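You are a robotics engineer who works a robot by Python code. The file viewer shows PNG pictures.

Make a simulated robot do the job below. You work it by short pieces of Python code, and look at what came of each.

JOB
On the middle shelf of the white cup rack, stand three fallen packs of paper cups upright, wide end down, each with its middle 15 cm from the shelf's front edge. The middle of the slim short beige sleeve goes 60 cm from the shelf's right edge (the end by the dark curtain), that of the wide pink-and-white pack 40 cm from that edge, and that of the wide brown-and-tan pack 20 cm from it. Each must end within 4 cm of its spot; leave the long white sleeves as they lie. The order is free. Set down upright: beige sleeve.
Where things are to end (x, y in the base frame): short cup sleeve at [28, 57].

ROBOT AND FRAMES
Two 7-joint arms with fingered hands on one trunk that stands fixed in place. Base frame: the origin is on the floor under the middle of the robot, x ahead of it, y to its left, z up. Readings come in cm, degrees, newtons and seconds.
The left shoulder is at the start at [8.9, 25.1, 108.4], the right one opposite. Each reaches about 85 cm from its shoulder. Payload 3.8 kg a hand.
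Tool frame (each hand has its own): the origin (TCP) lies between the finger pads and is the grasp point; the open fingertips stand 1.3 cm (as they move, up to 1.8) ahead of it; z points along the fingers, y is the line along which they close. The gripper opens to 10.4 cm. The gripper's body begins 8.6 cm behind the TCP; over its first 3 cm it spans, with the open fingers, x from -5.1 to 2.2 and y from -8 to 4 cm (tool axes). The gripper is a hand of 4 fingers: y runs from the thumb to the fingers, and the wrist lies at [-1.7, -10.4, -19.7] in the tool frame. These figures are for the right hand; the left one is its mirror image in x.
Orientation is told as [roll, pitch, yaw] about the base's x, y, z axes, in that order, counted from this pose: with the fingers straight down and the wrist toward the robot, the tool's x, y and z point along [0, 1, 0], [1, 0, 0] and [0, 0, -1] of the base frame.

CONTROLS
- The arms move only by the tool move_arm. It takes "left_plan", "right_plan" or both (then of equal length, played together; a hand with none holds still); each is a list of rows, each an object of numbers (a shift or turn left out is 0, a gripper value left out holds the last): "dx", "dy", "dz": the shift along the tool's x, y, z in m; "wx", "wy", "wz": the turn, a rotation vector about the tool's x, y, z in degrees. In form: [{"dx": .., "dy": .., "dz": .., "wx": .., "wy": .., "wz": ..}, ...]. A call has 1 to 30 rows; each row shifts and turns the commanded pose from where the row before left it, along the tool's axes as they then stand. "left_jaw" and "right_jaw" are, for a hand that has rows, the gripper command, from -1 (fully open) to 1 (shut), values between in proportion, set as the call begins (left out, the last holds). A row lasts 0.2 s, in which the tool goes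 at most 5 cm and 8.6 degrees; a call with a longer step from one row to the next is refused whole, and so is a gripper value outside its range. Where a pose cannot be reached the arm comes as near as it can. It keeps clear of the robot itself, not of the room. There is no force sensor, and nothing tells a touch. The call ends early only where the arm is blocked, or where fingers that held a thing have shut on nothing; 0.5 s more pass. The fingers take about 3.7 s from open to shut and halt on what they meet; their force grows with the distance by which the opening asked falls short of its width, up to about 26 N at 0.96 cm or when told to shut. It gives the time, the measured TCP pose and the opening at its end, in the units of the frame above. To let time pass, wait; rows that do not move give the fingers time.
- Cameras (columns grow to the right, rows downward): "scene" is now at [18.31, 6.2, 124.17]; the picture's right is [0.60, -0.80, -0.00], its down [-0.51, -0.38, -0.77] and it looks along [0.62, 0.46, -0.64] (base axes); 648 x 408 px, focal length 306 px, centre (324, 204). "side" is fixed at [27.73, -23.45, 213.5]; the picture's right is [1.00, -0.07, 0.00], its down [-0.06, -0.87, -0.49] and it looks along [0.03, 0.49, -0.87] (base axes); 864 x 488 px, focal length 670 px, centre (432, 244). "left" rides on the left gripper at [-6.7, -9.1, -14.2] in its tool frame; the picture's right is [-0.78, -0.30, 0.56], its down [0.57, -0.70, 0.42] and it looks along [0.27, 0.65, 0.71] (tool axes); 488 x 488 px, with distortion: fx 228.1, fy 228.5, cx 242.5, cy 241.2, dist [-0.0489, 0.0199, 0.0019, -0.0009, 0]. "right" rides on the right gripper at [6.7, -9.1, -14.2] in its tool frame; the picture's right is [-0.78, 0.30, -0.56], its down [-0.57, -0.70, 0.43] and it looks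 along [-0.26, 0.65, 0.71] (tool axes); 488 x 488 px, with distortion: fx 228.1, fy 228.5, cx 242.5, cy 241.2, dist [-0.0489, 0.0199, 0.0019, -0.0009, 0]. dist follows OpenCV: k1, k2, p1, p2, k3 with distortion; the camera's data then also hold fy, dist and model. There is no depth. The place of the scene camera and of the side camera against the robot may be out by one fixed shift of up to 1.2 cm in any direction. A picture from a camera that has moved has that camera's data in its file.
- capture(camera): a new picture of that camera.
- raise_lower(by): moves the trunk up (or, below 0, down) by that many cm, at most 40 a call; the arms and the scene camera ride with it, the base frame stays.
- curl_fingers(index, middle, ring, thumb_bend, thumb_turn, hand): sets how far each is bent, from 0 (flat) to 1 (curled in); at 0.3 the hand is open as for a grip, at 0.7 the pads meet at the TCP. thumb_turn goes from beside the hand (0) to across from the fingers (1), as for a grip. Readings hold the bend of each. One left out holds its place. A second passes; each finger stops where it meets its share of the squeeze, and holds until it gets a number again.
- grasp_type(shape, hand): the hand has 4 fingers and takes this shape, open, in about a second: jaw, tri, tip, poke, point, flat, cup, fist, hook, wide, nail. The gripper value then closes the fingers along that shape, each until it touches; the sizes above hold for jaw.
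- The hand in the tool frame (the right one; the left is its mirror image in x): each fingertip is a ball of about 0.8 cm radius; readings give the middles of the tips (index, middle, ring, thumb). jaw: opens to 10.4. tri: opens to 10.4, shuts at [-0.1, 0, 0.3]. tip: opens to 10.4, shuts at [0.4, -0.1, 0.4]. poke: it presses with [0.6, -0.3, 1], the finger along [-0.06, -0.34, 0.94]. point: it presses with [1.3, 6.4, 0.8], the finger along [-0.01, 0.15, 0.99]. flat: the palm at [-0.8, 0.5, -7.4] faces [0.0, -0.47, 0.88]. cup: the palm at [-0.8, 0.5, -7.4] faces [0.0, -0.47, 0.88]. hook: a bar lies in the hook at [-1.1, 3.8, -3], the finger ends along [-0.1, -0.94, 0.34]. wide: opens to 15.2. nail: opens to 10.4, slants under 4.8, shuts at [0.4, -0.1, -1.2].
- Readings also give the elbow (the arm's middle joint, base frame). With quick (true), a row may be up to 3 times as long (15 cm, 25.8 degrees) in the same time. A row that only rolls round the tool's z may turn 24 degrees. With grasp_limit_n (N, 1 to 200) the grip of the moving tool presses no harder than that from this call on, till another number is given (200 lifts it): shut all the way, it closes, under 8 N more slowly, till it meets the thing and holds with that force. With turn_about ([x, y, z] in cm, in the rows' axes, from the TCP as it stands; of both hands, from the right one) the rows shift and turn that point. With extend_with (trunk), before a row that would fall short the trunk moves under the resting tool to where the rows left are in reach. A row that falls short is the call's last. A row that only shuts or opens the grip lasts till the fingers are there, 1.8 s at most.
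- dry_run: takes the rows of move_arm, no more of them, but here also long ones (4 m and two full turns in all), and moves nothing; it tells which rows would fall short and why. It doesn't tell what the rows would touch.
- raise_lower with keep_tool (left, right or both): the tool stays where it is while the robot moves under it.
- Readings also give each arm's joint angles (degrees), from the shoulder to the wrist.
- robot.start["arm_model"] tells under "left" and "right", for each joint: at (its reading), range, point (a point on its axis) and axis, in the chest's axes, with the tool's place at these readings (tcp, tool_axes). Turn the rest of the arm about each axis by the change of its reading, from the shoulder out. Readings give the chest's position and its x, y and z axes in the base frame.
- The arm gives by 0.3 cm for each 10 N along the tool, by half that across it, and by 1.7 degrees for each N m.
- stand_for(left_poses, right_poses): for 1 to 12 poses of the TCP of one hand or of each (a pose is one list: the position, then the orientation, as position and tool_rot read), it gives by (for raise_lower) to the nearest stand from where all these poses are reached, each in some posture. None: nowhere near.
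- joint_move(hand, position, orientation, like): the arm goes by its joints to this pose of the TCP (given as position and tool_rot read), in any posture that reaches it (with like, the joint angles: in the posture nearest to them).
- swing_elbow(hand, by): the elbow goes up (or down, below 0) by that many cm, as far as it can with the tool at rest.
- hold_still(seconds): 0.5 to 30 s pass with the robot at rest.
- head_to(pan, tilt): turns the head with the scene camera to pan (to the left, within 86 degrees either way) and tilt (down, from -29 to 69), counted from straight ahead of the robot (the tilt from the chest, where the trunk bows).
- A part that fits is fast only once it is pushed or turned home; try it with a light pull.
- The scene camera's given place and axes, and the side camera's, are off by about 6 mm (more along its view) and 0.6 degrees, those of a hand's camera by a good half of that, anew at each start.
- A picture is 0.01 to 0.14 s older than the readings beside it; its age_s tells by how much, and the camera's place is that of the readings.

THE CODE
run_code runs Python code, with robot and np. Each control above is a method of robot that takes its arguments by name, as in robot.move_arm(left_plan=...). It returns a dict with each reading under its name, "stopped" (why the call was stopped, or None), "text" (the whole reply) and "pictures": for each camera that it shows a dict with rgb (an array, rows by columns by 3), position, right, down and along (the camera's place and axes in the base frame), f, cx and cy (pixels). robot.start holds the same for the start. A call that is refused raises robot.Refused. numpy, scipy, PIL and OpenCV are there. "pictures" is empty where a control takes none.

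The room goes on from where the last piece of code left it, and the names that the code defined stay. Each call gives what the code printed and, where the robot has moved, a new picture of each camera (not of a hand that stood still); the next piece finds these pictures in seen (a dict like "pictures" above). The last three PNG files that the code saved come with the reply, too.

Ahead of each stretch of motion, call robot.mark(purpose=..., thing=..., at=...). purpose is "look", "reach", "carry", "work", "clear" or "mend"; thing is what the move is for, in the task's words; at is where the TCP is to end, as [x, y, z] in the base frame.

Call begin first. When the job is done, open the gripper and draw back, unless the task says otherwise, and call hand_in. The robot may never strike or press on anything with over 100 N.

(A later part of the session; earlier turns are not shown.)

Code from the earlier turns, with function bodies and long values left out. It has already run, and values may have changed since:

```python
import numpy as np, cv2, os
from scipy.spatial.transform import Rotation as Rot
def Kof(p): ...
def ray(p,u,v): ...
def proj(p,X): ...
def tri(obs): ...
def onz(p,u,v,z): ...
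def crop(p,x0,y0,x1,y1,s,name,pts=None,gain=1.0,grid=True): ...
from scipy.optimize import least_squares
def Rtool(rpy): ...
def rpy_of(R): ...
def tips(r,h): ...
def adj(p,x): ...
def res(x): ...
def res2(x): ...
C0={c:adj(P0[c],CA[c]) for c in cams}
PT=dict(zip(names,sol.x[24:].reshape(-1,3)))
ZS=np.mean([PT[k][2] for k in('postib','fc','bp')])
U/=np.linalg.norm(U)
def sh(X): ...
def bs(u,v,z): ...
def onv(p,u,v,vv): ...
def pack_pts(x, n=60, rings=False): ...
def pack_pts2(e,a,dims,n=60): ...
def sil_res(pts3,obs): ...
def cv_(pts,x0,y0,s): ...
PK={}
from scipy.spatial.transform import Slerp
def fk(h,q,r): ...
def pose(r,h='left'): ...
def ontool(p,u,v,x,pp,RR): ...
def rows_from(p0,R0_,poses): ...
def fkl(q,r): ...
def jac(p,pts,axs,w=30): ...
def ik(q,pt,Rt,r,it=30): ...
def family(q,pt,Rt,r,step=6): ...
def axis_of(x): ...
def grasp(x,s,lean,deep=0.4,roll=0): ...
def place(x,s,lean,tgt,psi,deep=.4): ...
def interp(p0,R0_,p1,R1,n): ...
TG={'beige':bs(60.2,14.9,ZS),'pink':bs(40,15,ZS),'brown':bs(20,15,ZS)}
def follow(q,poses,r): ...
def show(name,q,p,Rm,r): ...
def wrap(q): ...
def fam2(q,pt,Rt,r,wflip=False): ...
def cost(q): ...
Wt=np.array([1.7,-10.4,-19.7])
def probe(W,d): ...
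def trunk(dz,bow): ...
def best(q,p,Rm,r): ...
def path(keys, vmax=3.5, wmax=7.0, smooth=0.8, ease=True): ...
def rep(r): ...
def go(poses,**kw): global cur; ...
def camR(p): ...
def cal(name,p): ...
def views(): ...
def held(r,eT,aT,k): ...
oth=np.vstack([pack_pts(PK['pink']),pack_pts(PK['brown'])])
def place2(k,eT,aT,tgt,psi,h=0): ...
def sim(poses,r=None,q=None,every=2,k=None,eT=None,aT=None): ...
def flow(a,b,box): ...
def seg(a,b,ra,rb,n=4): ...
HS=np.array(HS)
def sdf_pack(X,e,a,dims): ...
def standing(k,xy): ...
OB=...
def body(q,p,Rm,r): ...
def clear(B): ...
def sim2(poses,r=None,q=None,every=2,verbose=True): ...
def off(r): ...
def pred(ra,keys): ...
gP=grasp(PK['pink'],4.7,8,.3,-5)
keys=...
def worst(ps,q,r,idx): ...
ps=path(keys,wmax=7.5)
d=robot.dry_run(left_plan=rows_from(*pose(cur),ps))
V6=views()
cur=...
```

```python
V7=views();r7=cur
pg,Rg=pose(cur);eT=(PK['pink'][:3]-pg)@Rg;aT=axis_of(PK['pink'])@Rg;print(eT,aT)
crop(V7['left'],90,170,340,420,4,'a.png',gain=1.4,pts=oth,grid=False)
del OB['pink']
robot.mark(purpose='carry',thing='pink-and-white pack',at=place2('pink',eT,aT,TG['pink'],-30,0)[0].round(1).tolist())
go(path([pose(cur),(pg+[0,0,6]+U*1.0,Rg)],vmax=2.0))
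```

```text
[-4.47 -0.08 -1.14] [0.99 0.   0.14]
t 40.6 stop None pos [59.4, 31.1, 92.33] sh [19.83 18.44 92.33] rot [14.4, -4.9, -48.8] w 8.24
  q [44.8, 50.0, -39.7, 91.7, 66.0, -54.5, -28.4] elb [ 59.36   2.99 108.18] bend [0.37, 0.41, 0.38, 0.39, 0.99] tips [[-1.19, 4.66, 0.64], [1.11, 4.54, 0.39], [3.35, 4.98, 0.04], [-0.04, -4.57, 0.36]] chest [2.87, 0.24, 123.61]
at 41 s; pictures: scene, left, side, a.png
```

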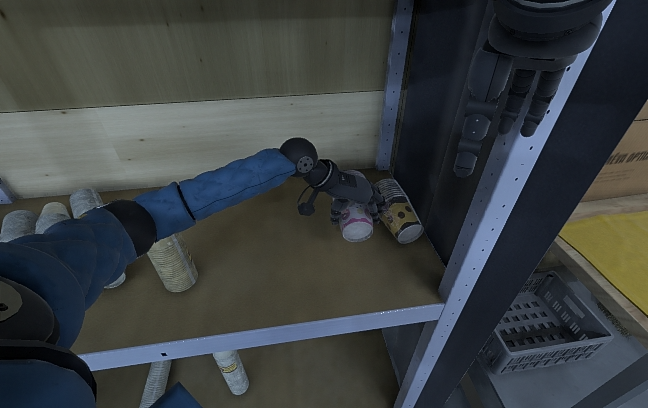

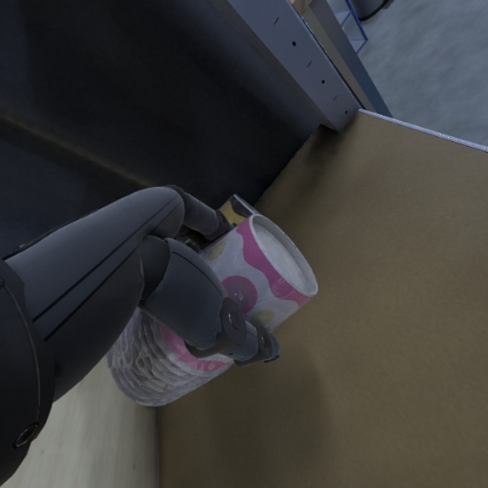

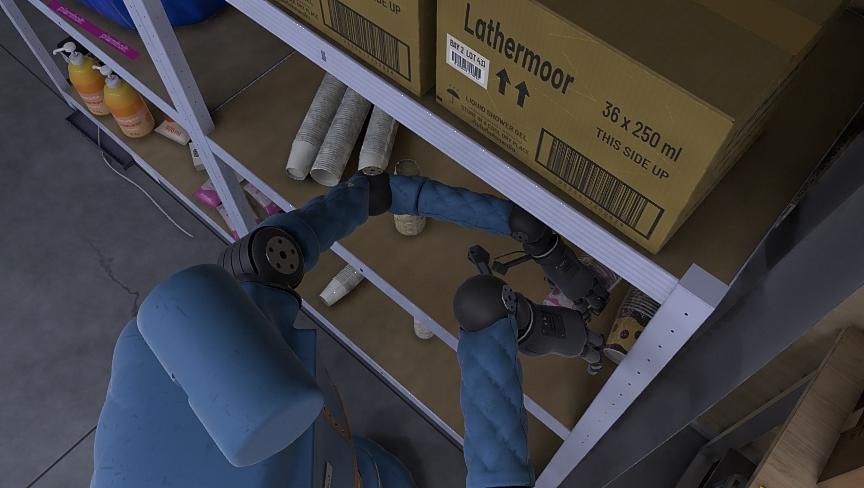

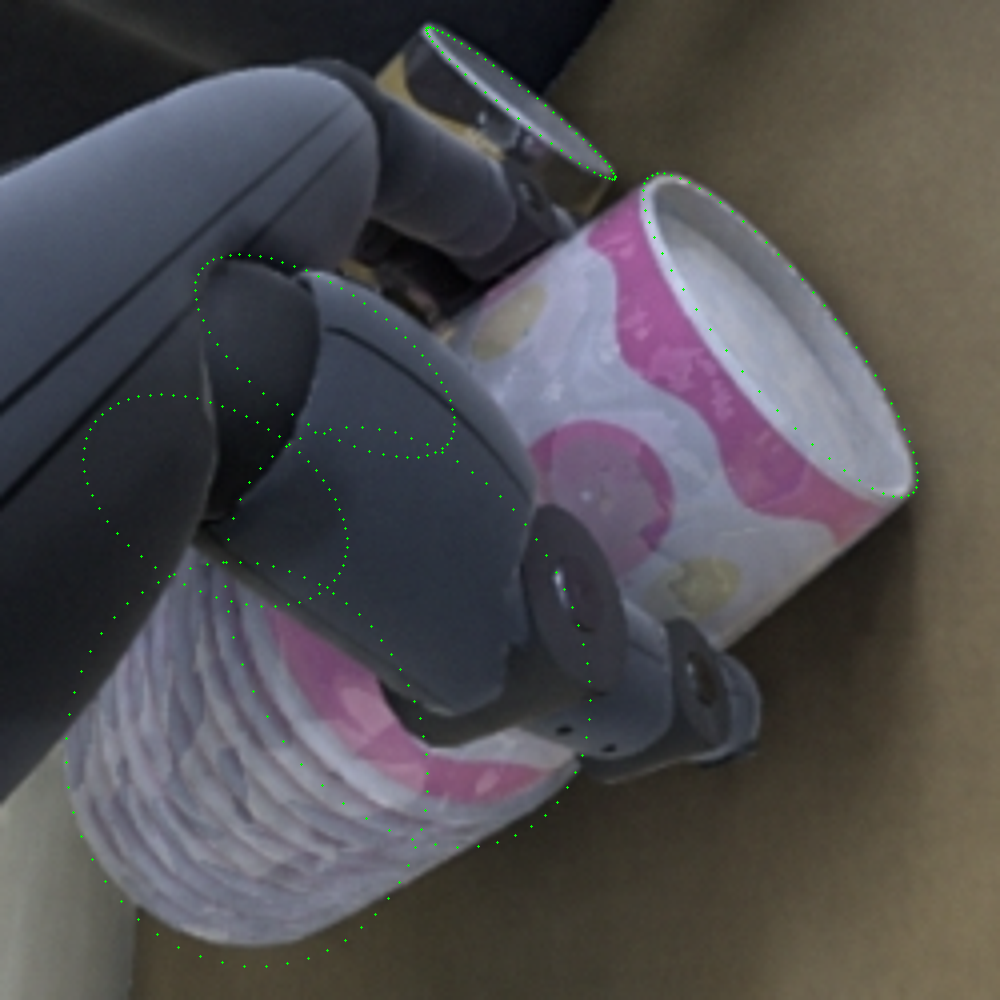

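```python
V8=views();r8=cur
def fit_held(k,r,eT,aT,obs,w=.5):
    def un(x):
        a=aT+np.array([0,x[3],x[4]])*np.pi/180;return eT+x[:3],a/np.linalg.norm(a)
    s=least_squares(lambda x:np.r_[sil_res(held(r,*un(x),k),obs),x[:3]*w*3,x[3:]*w*.3],np.zeros(5)+.01,loss='soft_l1',diff_step=1e-2,x_scale=[1,1,1,5,5])
    print('fit',s.x,np.abs(s.fun).mean());return un(s.x)
o=[(V7['left'],cv_([(668,174),(730,205),(810,285),(880,385),(914,470),(905,498),(820,560),(740,635),(645,185),(590,228),(520,275),(575,775),(480,845),(380,905),(260,945),(170,922),(100,850),(66,770),(76,715)],90,170,4))]
eT,aT=fit_held('pink',r7,eT,aT,o);print(eT,aT)
crop(V8['left'],90,170,340,420,4,'a.png',gain=1.4,pts=held(cur,eT,aT,'pink'),grid=False)
def heldclear(ps,k):
    out={}
    for pp,RR in ps:
        X=pack_pts2(pp+RR@eT,RR@aT,PK[k][5:9],24);c=clear(np.c_[X,np.zeros(len(X))]);c['shelf']=X[:,2].min()-ZS;c['umin']=sh(X)[:,0].min()
        for a in c:out.setdefault(a,[]).append(round(float(c[a]),1))
    print('held',{a:min(v) for a,v in out.items()},out['shelf'])
for psi in(-45,-35,-25,-15):
    hov=place2('pink',eT,aT,TG['pink'],psi,5.5);pl=place2('pink',eT,aT,TG['pink'],psi,0)
    ps=path([pose(cur),hov,pl]);print(psi);sim2(ps,every=6);heldclear(ps,'pink')
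    print(robot.dry_run(left_plan=rows_from(*pose(cur),ps+[(pl[0]-pl[1][:,2]*3+[0,0,11],pl[1])]))['text'].split('\n')[0])
```

```text
fit [-0.    0.17  0.29  0.57 -0.86] 0.42729685026139547
[-4.47  0.09 -0.85] [0.99 0.01 0.13]
-45
0 [ 45.  50. -39.  90.  67. -54. -29.] tcp [20. 18. 92.] elb [ 59.   3. 108.] wr [ 32.  16. 111.] H {'brown': 4.6} A {'beige': 4.8}
6 [ 20.  62. -22.  98.  91. -34. -15.] tcp [26. 17. 95.] elb [ 69.   0. 109.] wr [ 44.  16. 108.] H {} A {'beige': 2.5}
12 [-18.  60.   9. 106. 119. -16. -12.] tcp [33. 16. 97.] elb [ 77.  -7. 108.] wr [ 54.  12. 103.] H {'beige': -0.1} A {'beige': -0.6}
18 [-36.  45.  24. 116. 132.  -6.   1.] tcp [39. 15. 99.] elb [ 80. -16. 105.] wr [ 59.   5. 100.] H {'beige': 1.9} A {'beige': 3.1}
21 [-30.  35.  21. 109. 130. -13.  -4.] tcp [40. 15. 94.] elb [ 77. -19. 101.] wr [59.  4. 95.] H {'beige': 1.6} A {'beige': 3.0}
min H {'beige': -0.7, 'brown': 4.6, 'white': 12.4, 'post': 15.9, 'shelf': 7.2, 'umin': 12.9, 'top': 27.0} A {'beige': -0.6, 'brown': 27.4, 'white': 12.6, 'post': 26.8}
held {'beige': 11.8, 'brown': 3.5, 'white': 25.5, 'post': 16.1, 'shelf': -0.0, 'umin': 14.6} [5.9, 5.9, 5.8, 5.3, 4.7, 4.3, 3.8, 3.4, 3.0, 2.8, 2.6, 2.5, 2.5, 2.7, 3.0, 3.4, 3.9, 4.6, 4.5, 2.7, 0.6, -0.0]
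every row is in reach
-35
0 [ 45.  50. -39.  90.  67. -54. -29.] tcp [20. 18. 92.] elb [ 59.   3. 108.] wr [ 32.  16. 111.] H {'brown': 4.6} A {'beige': 4.8}
6 [ 19.  63. -22. 100.  85. -30. -11.] tcp [26. 17. 95.] elb [ 70.   0. 109.] wr [ 44.  15. 108.] H {} A {'beige': 2.7}
12 [-19.  64.   5. 110. 107.  -4.  -1.] tcp [32. 16. 97.] elb [ 77.  -6. 110.] wr [ 53.  10. 103.] H {'beige': 1.7} A {'beige': 1.2}
18 [-41.  54.  18. 121. 122.  15.  11.] tcp [38. 15. 99.] elb [ 81. -14. 108.] wr [ 57.   3. 101.] H {'beige': 4.4} A {'beige': 5.7}
22 [-33.  37.  16. 115. 112.   6.  14.] tcp [40. 15. 94.] elb [ 78. -19. 102.] wr [57.  1. 95.] H {'beige': 4.5} A {'beige': 6.4}
min H {'beige': 1.5, 'brown': 4.6, 'white': 15.9, 'post': 15.9, 'shelf': 7.2, 'umin': 12.9, 'top': 27.0} A {'beige': 1.1, 'brown': 27.4, 'white': 16.2, 'post': 26.7}
held {'beige': 11.8, 'brown': 3.5, 'white': 25.5, 'post': 16.1, 'shelf': -0.0, 'umin': 14.6} [5.9, 5.9, 5.9, 5.5, 5.0, 4.5, 4.1, 3.7, 3.3, 3.0, 2.7, 2.6, 2.6, 2.6, 2.8, 3.1, 3.5, 4.0, 4.6, 4.5, 2.6, 0.6, -0.0]
every row is in reach
-25
0 [ 45.  50. -39.  90.  67. -54. -29.] tcp [20. 18. 92.] elb [ 59.   3. 108.] wr [ 32.  16. 111.] H {'brown': 4.6} A {'beige': 4.8}
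6 [ 18.  63. -22. 102.  77. -28.  -5.] tcp [26. 17. 95.] elb [ 70.  -0. 109.] wr [ 44.  14. 107.] H {} A {'beige': 3.0}
12 [-16.  51.  10. 113.  63. -14.  29.] tcp [32. 16. 97.] elb [ 75. -10. 104.] wr [ 52.   9. 103.] H {'beige': 3.6} A {'beige': 3.4}
18 [-19.  14.  29. 124.  49. -26.  50.] tcp [38. 15. 99.] elb [ 68. -25.  94.] wr [ 55.   1. 101.] H {} A {}
23 [-21.   5.  29. 120.  50. -19.  52.] tcp [40. 15. 94.] elb [ 65. -29.  93.] wr [55. -2. 95.] H {} A {}
min H {'beige': 3.6, 'brown': 4.6, 'white': 18.9, 'post': 15.9, 'shelf': 7.2, 'umin': 12.9, 'top': 27.0} A {'beige': 2.4, 'brown': 27.4, 'white': 17.0, 'post': 26.7}
held {'beige': 11.8, 'brown': 3.5, 'white': 25.5, 'post': 16.1, 'shelf': -0.0, 'umin': 14.6} [5.9, 5.9, 5.9, 5.6, 5.2, 4.8, 4.4, 3.9, 3.6, 3.2, 3.0, 2.8, 2.6, 2.6, 2.7, 2.8, 3.1, 3.5, 4.0, 4.6, 4.5, 2.6, 0.6, -0.0]
every row is in reach
-15
0 [ 45.  50. -39.  90.  67. -54. -29.] tcp [20. 18. 92.] elb [ 59.   3. 108.] wr [ 32.  16. 111.] H {'brown': 4.6} A {'beige': 4.8}
6 [ 17.  62. -22. 104.  69. -26.  -0.] tcp [25. 17. 94.] elb [ 70.  -0. 108.] wr [ 43.  13. 107.] H {} A {'beige': 3.3}
12 [-14.  41.  12. 115.  50. -19.  31.] tcp [31. 17. 97.] elb [ 73. -12. 100.] wr [ 50.   7. 102.] H {'beige': 5.4} A {'beige': 5.4}
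18 [-15.   5.  29. 126.  38. -27.  47.] tcp [37. 16. 99.] elb [ 63. -27.  92.] wr [ 52.  -0. 100.] H {} A {}
24 [-15. -10.  33. 123.  36. -21.  53.] tcp [40. 15. 94.] elb [ 57. -33.  92.] wr [52. -4. 95.] H {} A {}
min H {'beige': 5.4, 'brown': 4.6, 'white': 20.6, 'post': 15.9, 'shelf': 7.2, 'umin': 12.9, 'top': 27.0} A {'beige': 3.1, 'brown': 27.4, 'white': 17.3, 'post': 26.7}
held {'beige': 11.8, 'brown': 3.5, 'white': 25.5, 'post': 16.1, 'shelf': -0.0, 'umin': 14.6} [5.9, 5.9, 6.0, 5.8, 5.5, 5.1, 4.7, 4.3, 3.9, 3.5, 3.2, 3.0, 2.8, 2.7, 2.7, 2.7, 2.9, 3.2, 3.6, 4.1, 4.7, 4.5, 2.6, 0.6, -0.0]
every row is in reach
at 41 s; pictures: scene, side, a.png
```

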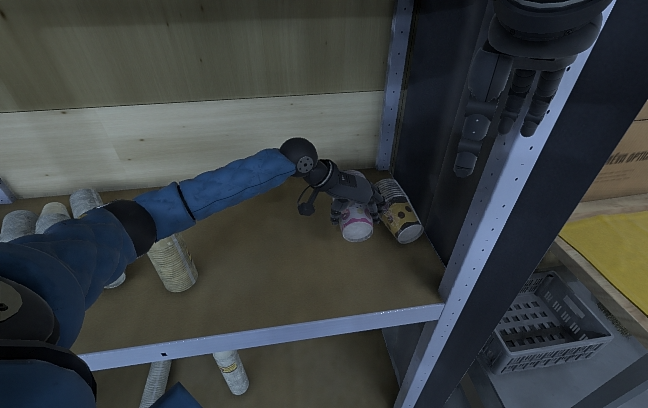

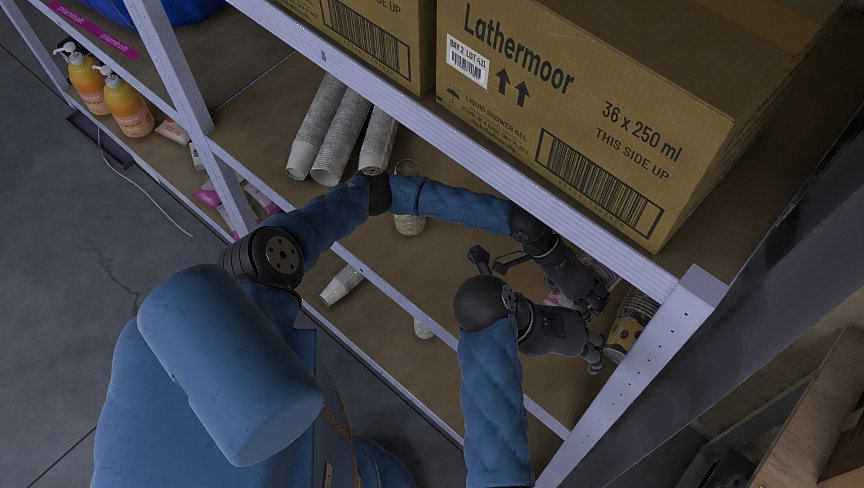

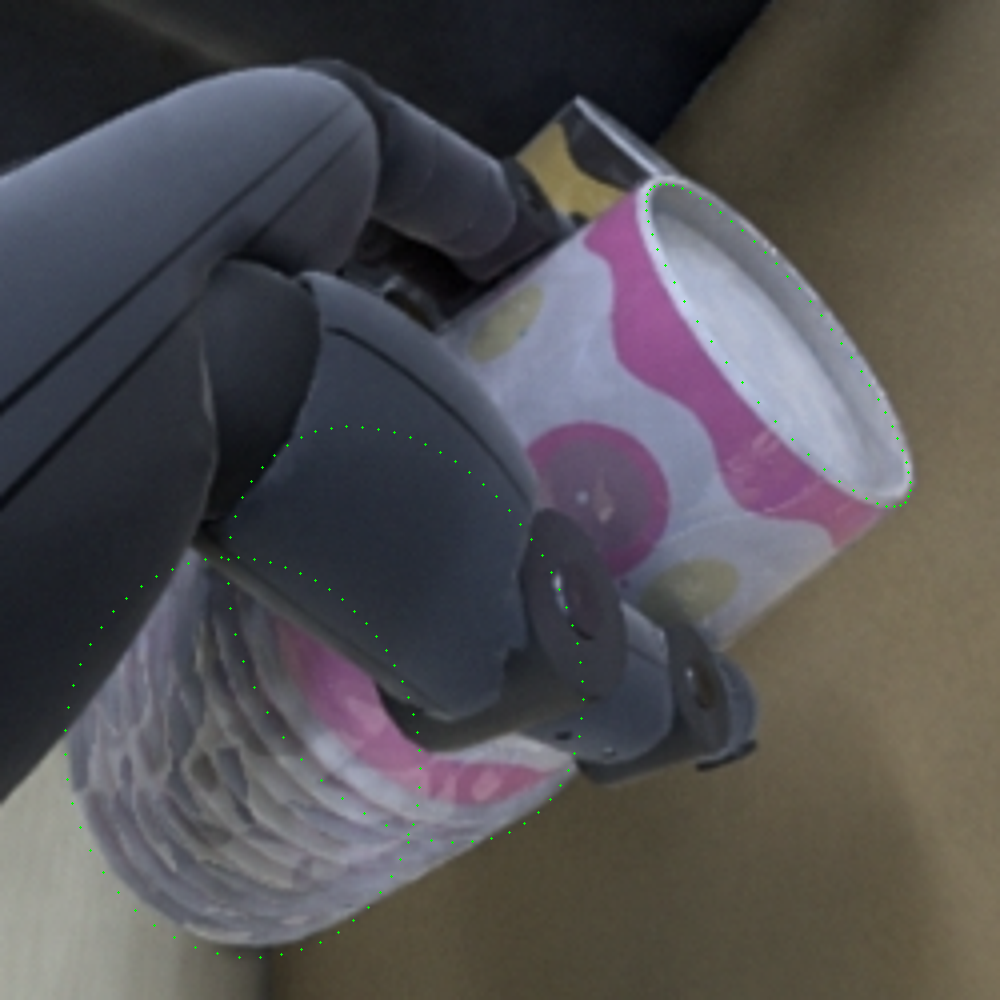

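```python
psi=-22
hov=place2('pink',eT,aT,TG['pink'],psi,5.5);pl=place2('pink',eT,aT,TG['pink'],psi,2.5)
p,Rm=pose(cur);sl=Slerp([0,1],Rot.from_matrix([Rm,hov[1]]))
ps=path([(p,Rm),(bs(25,15,100),sl(.45).as_matrix()),hov,pl]);sim2(ps,every=3);heldclear(ps,'pink')
q=np.array(cur['left_joint angles']);m=99
for pp,RR in ps:
    q,e=ik(q,pp,RR,cur);H,A=body(q,pp,RR,cur);m=min(m,clear(np.vstack([H,A]))['beige'])
d=robot.dry_run(left_plan=rows_from(p,Rm,ps));print(d['text'],m)
if 'every row' in d['text'] and m>4: go(ps)
```

```text
0 [ 45.  50. -39.  90.  67. -54. -29.] tcp [20. 18. 92.] elb [ 59.   3. 108.] wr [ 32.  16. 111.] H {'brown': 4.6} A {'beige': 4.8}
3 [ 35.  55. -32.  98.  69. -44. -15.] tcp [21. 17. 95.] elb [ 64.   2. 108.] wr [ 37.  15. 111.] H {} A {'beige': 4.4}
6 [ 21.  60. -21. 106.  66. -32.   7.] tcp [23. 16. 97.] elb [ 68.   0. 108.] wr [ 41.  13. 110.] H {} A {'beige': 4.5}
9 [  3.  56.  -4. 115.  52. -27.  32.] tcp [ 25.  15. 100.] elb [ 71.  -4. 105.] wr [ 45.  10. 109.] H {} A {'beige': 5.6}
12 [-11.  43.  11. 120.  45. -25.  43.] tcp [ 29.  15. 100.] elb [ 72. -11. 100.] wr [ 49.   6. 105.] H {} A {'beige': 7.0}
15 [-17.  26.  21. 124.  41. -25.  51.] tcp [ 33.  15. 100.] elb [ 71. -19.  96.] wr [ 52.   3. 103.] H {} A {'beige': 8.0}
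18 [-18.  10.  28. 127.  38. -27.  59.] tcp [ 37.  15. 100.] elb [ 66. -26.  93.] wr [ 53.  -0. 101.] H {} A {}
21 [-19.   1.  31. 126.  37. -25.  62.] tcp [40. 15. 98.] elb [ 63. -30.  93.] wr [54. -2. 98.] H {} A {}
22 [-19.   1.  31. 125.  38. -23.  62.] tcp [40. 15. 97.] elb [ 63. -30.  93.] wr [54. -2. 98.] H {} A {}
min H {'beige': 6.6, 'brown': 4.6, 'white': 21.1, 'post': 15.8, 'shelf': 8.1, 'umin': 12.8, 'top': 26.9} A {'beige': 4.4, 'brown': 27.4, 'white': 18.0, 'post': 26.7}
held {'beige': 11.8, 'brown': 3.5, 'white': 25.5, 'post': 16.0, 'shelf': 2.5, 'umin': 14.6} [6.0, 6.3, 6.8, 7.0, 7.1, 7.1, 7.1, 7.2, 7.3, 7.2, 6.8, 6.2, 5.7, 5.3, 5.0, 4.8, 4.7, 4.7, 4.9, 5.1, 4.4, 3.1, 2.5]
every row is in reach
left fingertips at the last pose, as now bent (base frame): [[45.4, 46.7, 98.1], [44.9, 46.7, 95.9], [44.4, 47.2, 93.7], [41.6, 38.3, 97.1]] 4.350099407329381
t 45.6 stop None pos [42.82, 42.69, 97.0] sh [39.75 14.92 97.  ] rot [-82.5, 0.7, 68.2] w 8.12
  q [-19.5, 0.7, 31.1, 126.2, 37.6, -23.9, 62.2] elb [ 63.3  -30.69  92.92] bend [0.37, 0.42, 0.39, 0.4, 0.99] tips [[-1.08, 4.58, 0.65], [1.09, 4.43, 0.46], [3.38, 4.78, 0.12], [0.1, -4.72, 0.28]] chest [2.93, 0.11, 123.6]
at 46 s; pictures: scene, left, side
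```

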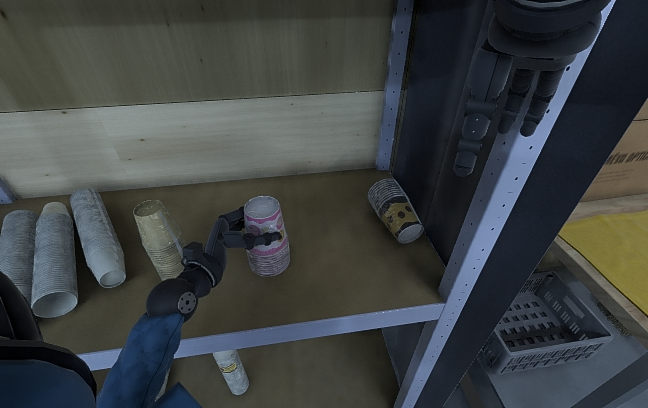

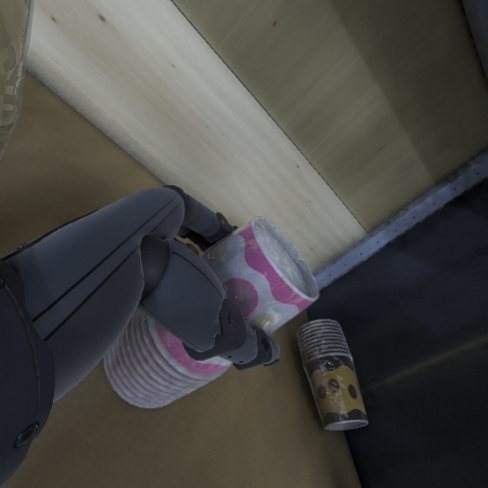

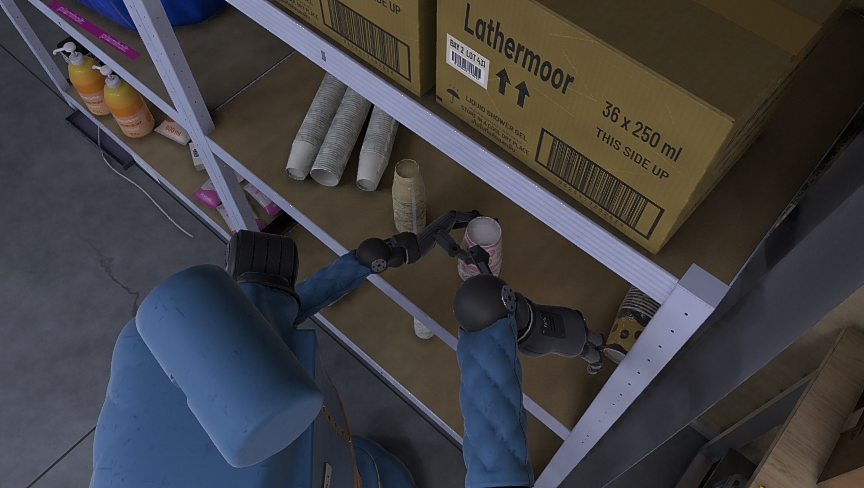

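```python
V9=views();r9=cur;hp=held(cur,eT,aT,'pink')
crop(V9['left'],90,190,390,440,4,'a.png',gain=1.4,pts=np.vstack([hp,pack_pts(PK['brown'])]),grid=False)
crop(V9['scene'],215,180,320,290,9,'b.png',gain=1.6,pts=hp,grid=False)
crop(V9['side'],380,150,520,290,7,'c.png',gain=1.6,pts=np.vstack([hp,pack_pts2(*OB['beige'])]),grid=False)
print(pose(cur)[1]@aT,sh(hp.reshape(3,-1,3).mean(1)))
```

```text
[-0.  0. -1.] [[ 40.04  14.96 101.54]
 [ 40.08  14.93  91.61]
 [ 40.1   14.92  85.35]]
at 46 s; pictures: a.png, b.png, c.png
```

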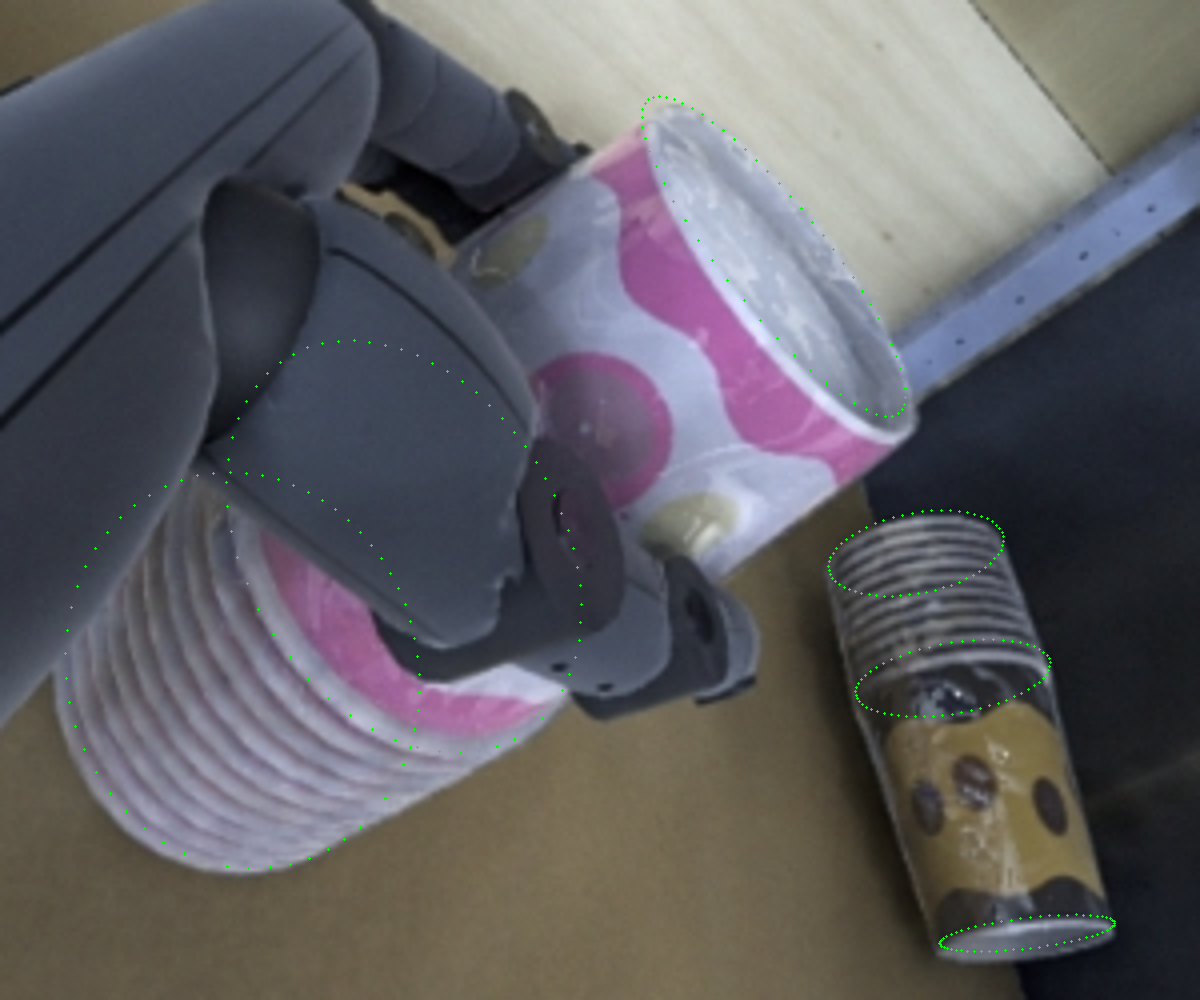

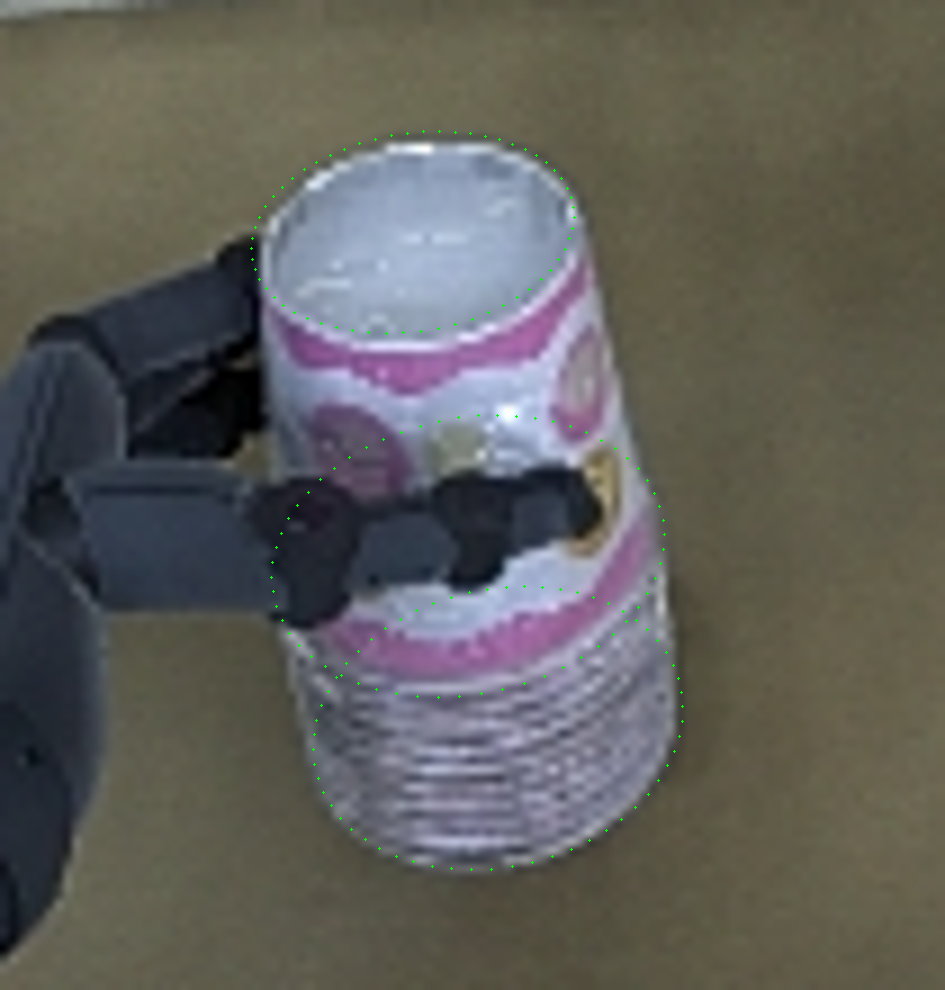

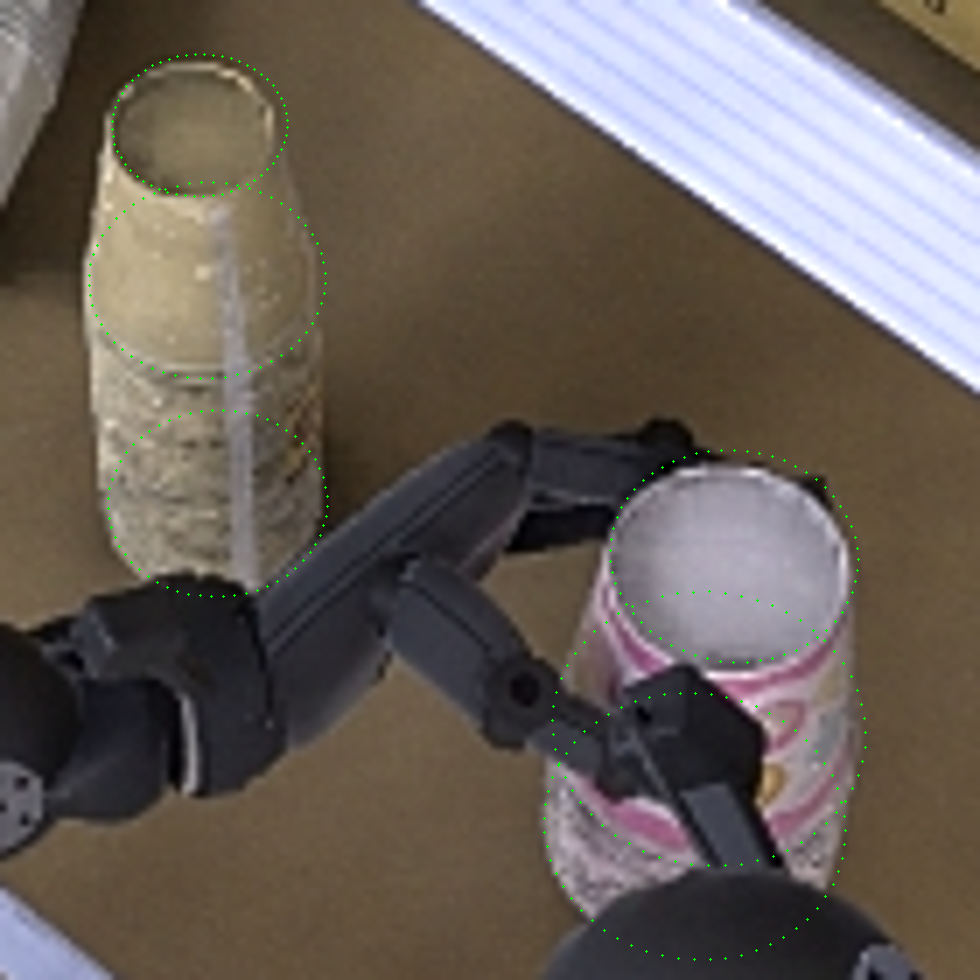

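```python
p,Rm=pose(cur)
go([(p-[0,0,d],Rm) for d in(0.8,1.5,2.0,2.35,2.6)])
```

```text
t 47.1 stop None pos [42.99, 42.62, 94.56] sh [39.58 15.   94.56] rot [-82.5, 0.5, 68.2] w 8.11
  q [-21.1, 2.3, 28.7, 121.8, 39.7, -18.1, 60.3] elb [ 64.08 -30.69  93.21] bend [0.4, 0.41, 0.38, 0.4, 0.98] tips [[-1.09, 4.48, 0.57], [1.08, 4.62, 0.38], [3.52, 4.84, 0.09], [-0.1, -4.41, 0.37]] chest [2.92, 0.1, 123.61]
at 47 s; pictures: scene, left, side
```

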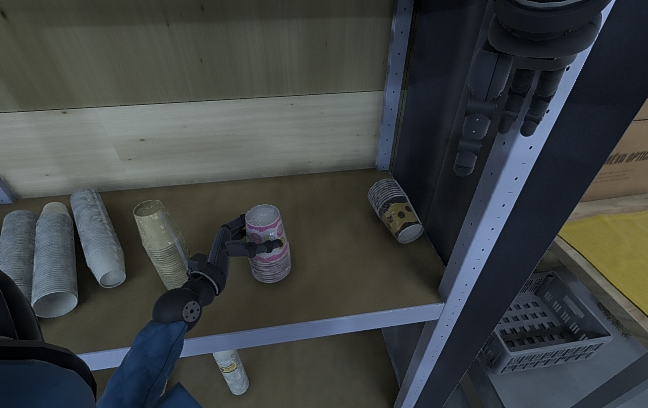

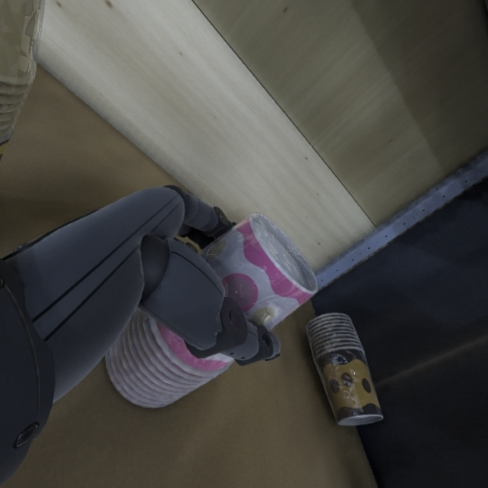

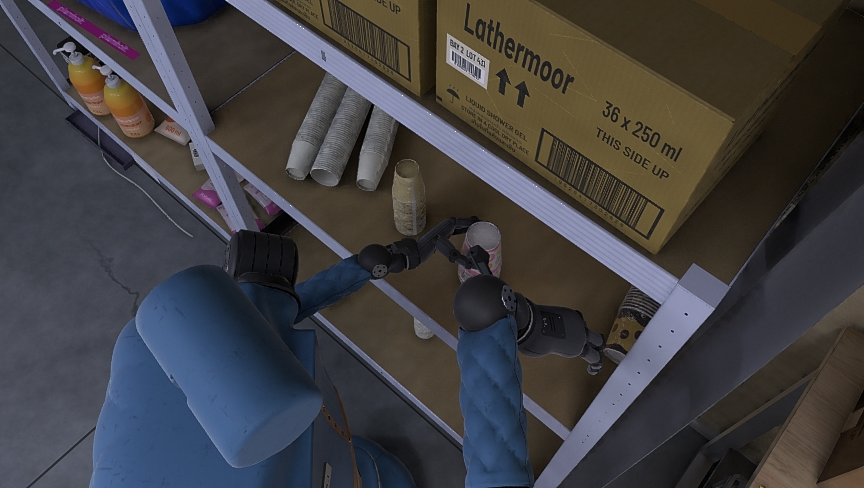

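```python
V10=views();p,Rm=pose(cur)
robot.mark(purpose='clear',thing='pink-and-white pack',at=(p-Rm[:,2]*2+[0,0,12]).round(1).tolist())
cur=robot.move_arm(left_plan=[{}],left_jaw=-1);rep(cur)
def vl(u,vs): return np.array([bs(u,v,z) for v in vs for z in np.arange(60,140,1.5)])
crop(V6['left'],0,0,488,400,2,'a.png',gain=3.2)
crop(C0['right'],100,0,488,400,3,'b.png',gain=2.8)
crop(C0['scene'],340,0,648,408,3,'c.png',gain=2.8)
```

```text
t 48.8 stop None pos [42.79, 42.52, 94.46] sh [39.65 14.78 94.46] rot [-82.4, 0.6, 68.2] w 10.31
  q [-21.1, 2.3, 28.7, 121.7, 39.7, -18.1, 60.3] elb [ 63.91 -30.56  93.34] bend [0.31, 0.3, 0.3, 0.3, 0.98] tips [[-1.28, 5.8, 0.38], [1.14, 5.83, 0.45], [3.53, 6.05, 0.07], [-0.03, -5.95, 0.11]] chest [2.93, 0.11, 123.6]
at 49 s; pictures: scene, left, side, a.png, b.png, c.png
```

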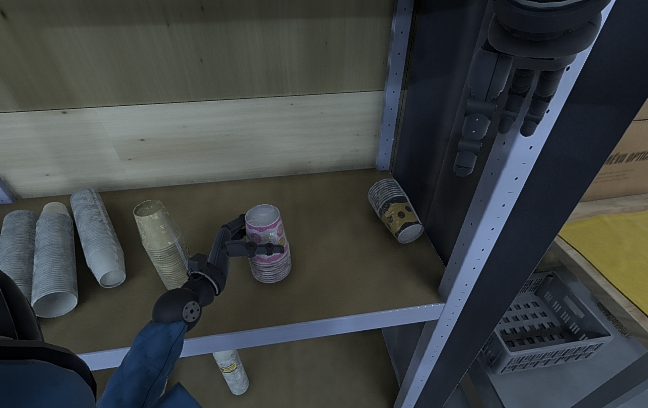

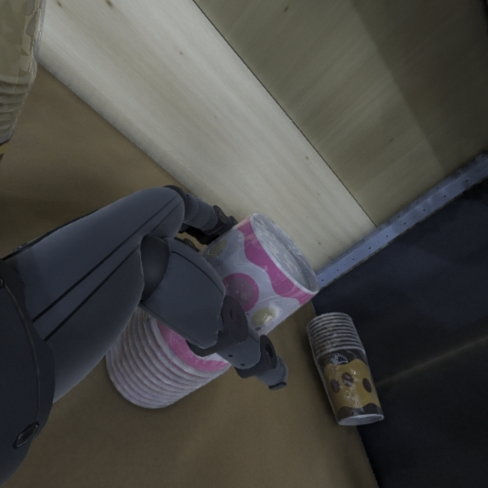

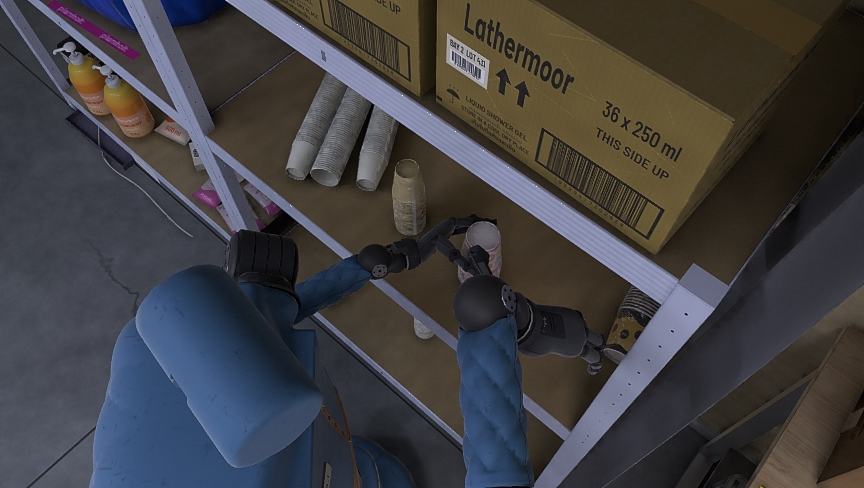

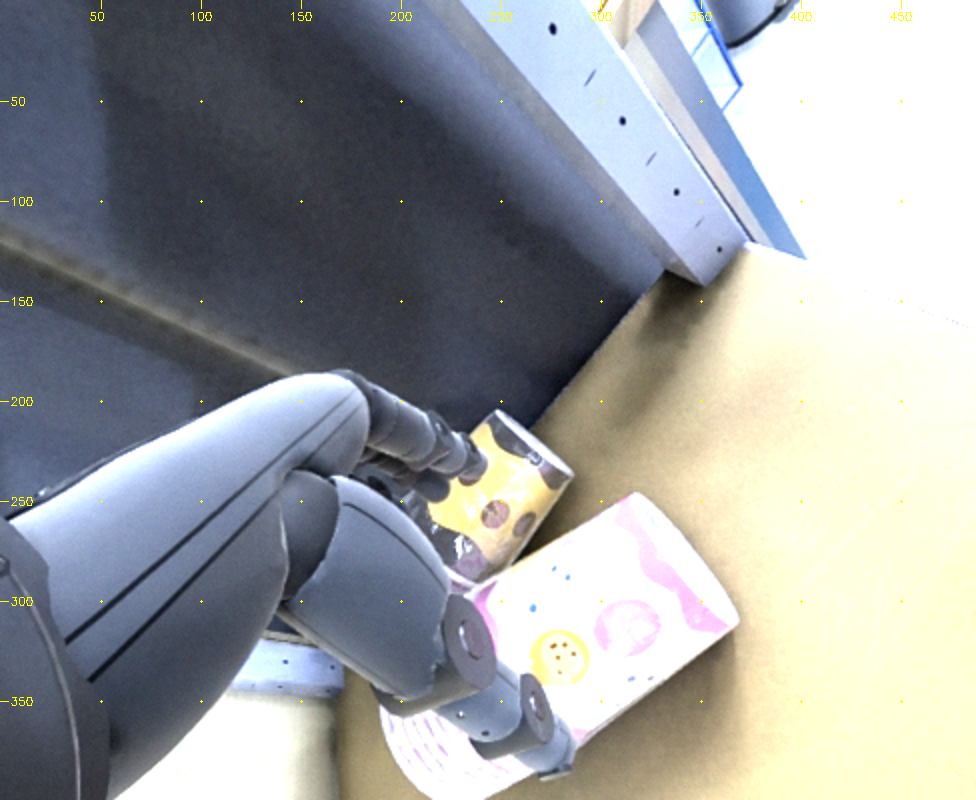

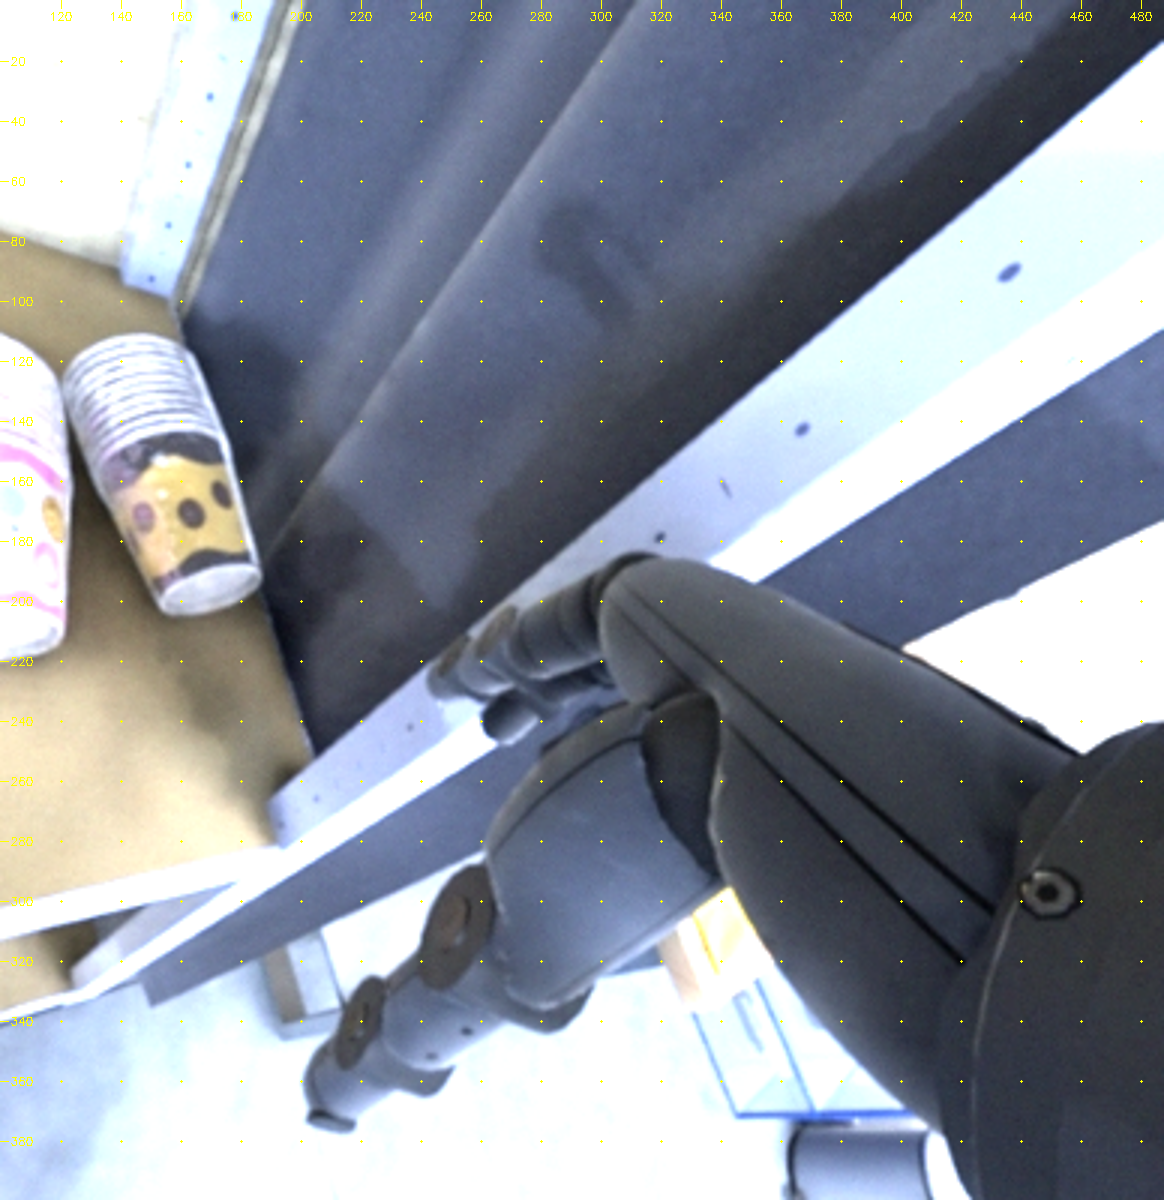

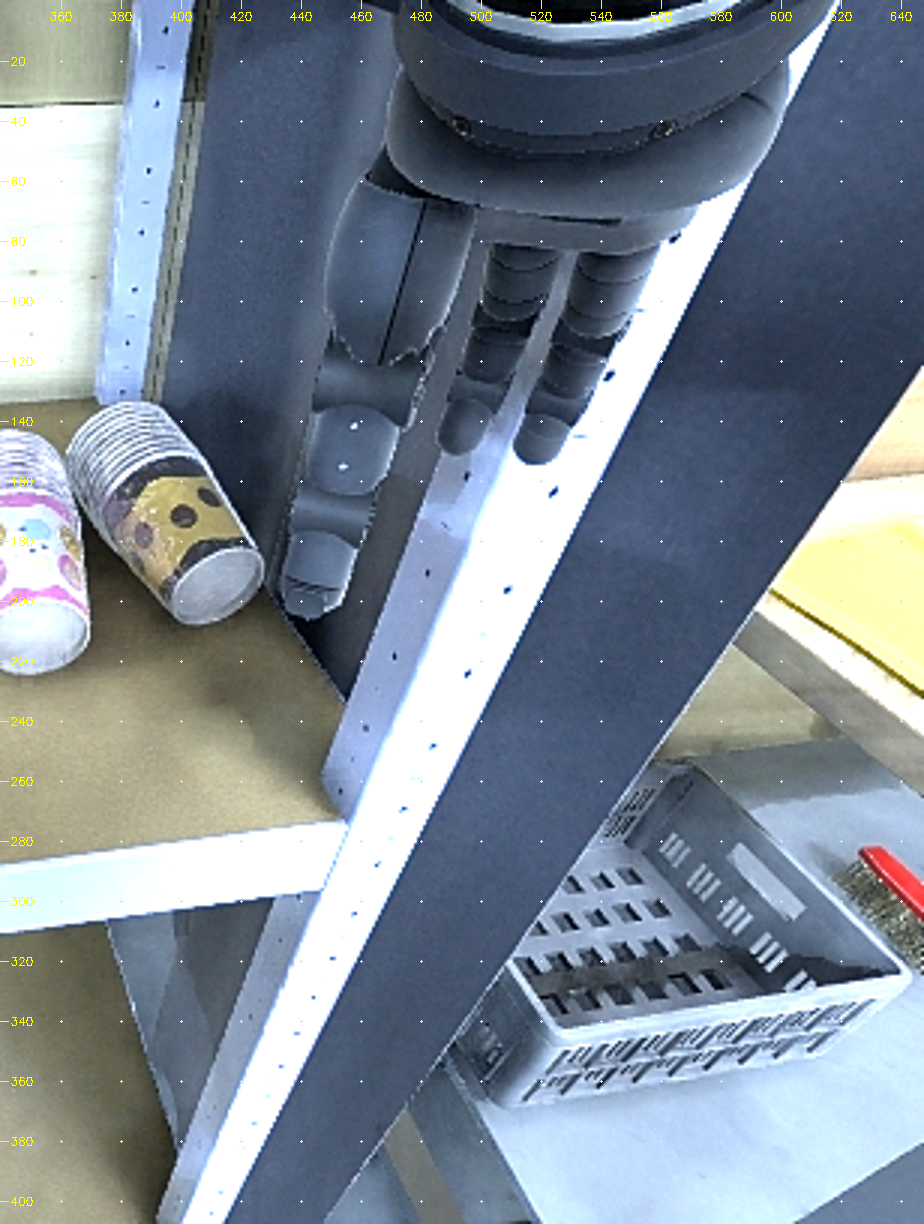

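```python
V11=views();r11=cur
def vline(obs):
    A=[];b=[]
    for p_,u,v in obs:
        o,d=ray(p_,u,v);n=np.array([d[1],-d[0]]);n/=np.linalg.norm(n);A.append(n);b.append(n@o[:2])
    x=np.linalg.lstsq(np.array(A),np.array(b),rcond=None)[0];return sh([*x,0]),np.array(A)@x-b
print('ridge',vline([(C0['right'],260,75),(C0['right'],210,155),(V6['left'],60,148),(V6['left'],130,180),(C0['left'],305,50),(C0['left'],325,100),(V9['left'],440,361)]))
print('front edge',vline([(C0['scene'],600,183),(C0['scene'],500,324),(C0['right'],400,216),(C0['right'],150,334)]))
OB['pink']=standing('pink',bs(39.95,15,0))
for s in(4.2,5):
  for roll in(-20,-12,-5,0,10):
    g=grasp(PK['brown'],s,8,.3,roll);H=np.c_[g[0]+HS[:,:3]@g[1].T,HS[:,3]];d=sdf_pack(H[:,:3],*OB['brown'])-H[:,3]
    q,e=ik([59,20,-44,51,44,-50,-25],*g,cur,100);H,A=body(q,*g,cur)
    print(s,roll,'umin %.2f shelf %.2f'%((sh(H[:,:3])[:,0]-H[:,3]).min(),(H[:,2]-H[:,3]).min()-ZS),sh(g[0]+g[1]@Wt),q.round(),{k:round(v,1) for k,v in clear(A).items()})
```

```text
ridge (array([-2.23, 24.09,  0.  ]), array([ 0.24, -0.24, -0.15, -0.15,  0.69,  0.29, -0.68]))
front edge (array([-5.54, -4.26,  0.  ]), array([-0.12,  0.1 , -0.25,  0.26]))
4.2 -20 umin -0.19 shelf 0.88 [ 22.43  16.05 101.46] [ 48.  26. -38.  62.  57. -32. -33.] {'beige': 12.1, 'brown': 14.2, 'white': 26.3, 'post': 18.1, 'pink': 1.9}
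4.2 -12 umin -0.30 shelf 1.68 [ 20.21  16.14 103.58] [ 52.  24. -40.  59.  50. -41. -27.] {'beige': 13.2, 'brown': 14.2, 'white': 28.3, 'post': 16.4, 'pink': 3.6}
4.2 -5 umin -0.35 shelf 2.39 [ 18.04  16.28 105.18] [ 56.  22. -42.  55.  47. -48. -25.] {'beige': 14.8, 'brown': 14.2, 'white': 30.5, 'post': 14.9, 'pink': 5.3}
4.2 0 umin -0.46 shelf 2.44 [ 16.39  16.42 106.16] [ 59.  20. -43.  51.  46. -52. -25.] {'beige': 16.3, 'brown': 14.2, 'white': 32.5, 'post': 13.8, 'pink': 6.7}
4.2 10 umin -0.84 shelf 1.43 [ 12.87  16.78 107.66] [ 67.  13. -46.  37.  44. -58. -27.] {'beige': 21.1, 'brown': 14.2, 'white': 37.8, 'post': 11.8, 'pink': 10.7}
5 -20 umin -0.07 shelf 0.97 [ 22.54  16.83 101.55] [ 49.  26. -38.  60.  59. -32. -35.] {'beige': 12.2, 'brown': 14.1, 'white': 26.6, 'post': 18.6, 'pink': 1.7}
5 -12 umin -0.18 shelf 1.77 [ 20.33  16.92 103.67] [ 53.  24. -39.  57.  52. -41. -30.] {'beige': 13.4, 'brown': 14.1, 'white': 28.6, 'post': 17.0, 'pink': 3.5}
5 -5 umin -0.23 shelf 2.48 [ 18.16  17.07 105.27] [ 57.  22. -42.  53.  48. -47. -27.] {'beige': 15.0, 'brown': 14.1, 'white': 30.9, 'post': 15.5, 'pink': 5.4}
5 0 umin -0.35 shelf 2.53 [ 16.51  17.21 106.25] [ 60.  19. -43.  48.  47. -51. -27.] {'beige': 16.6, 'brown': 14.1, 'white': 32.9, 'post': 14.4, 'pink': 6.9}
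5 10 umin -0.72 shelf 1.52 [ 12.99  17.57 107.75] [ 68.  12. -46.  33.  45. -57. -29.] {'beige': 21.8, 'brown': 14.1, 'white': 38.7, 'post': 12.5, 'pink': 11.2}
at 49 s; pictures: none, as the robot has not moved
```

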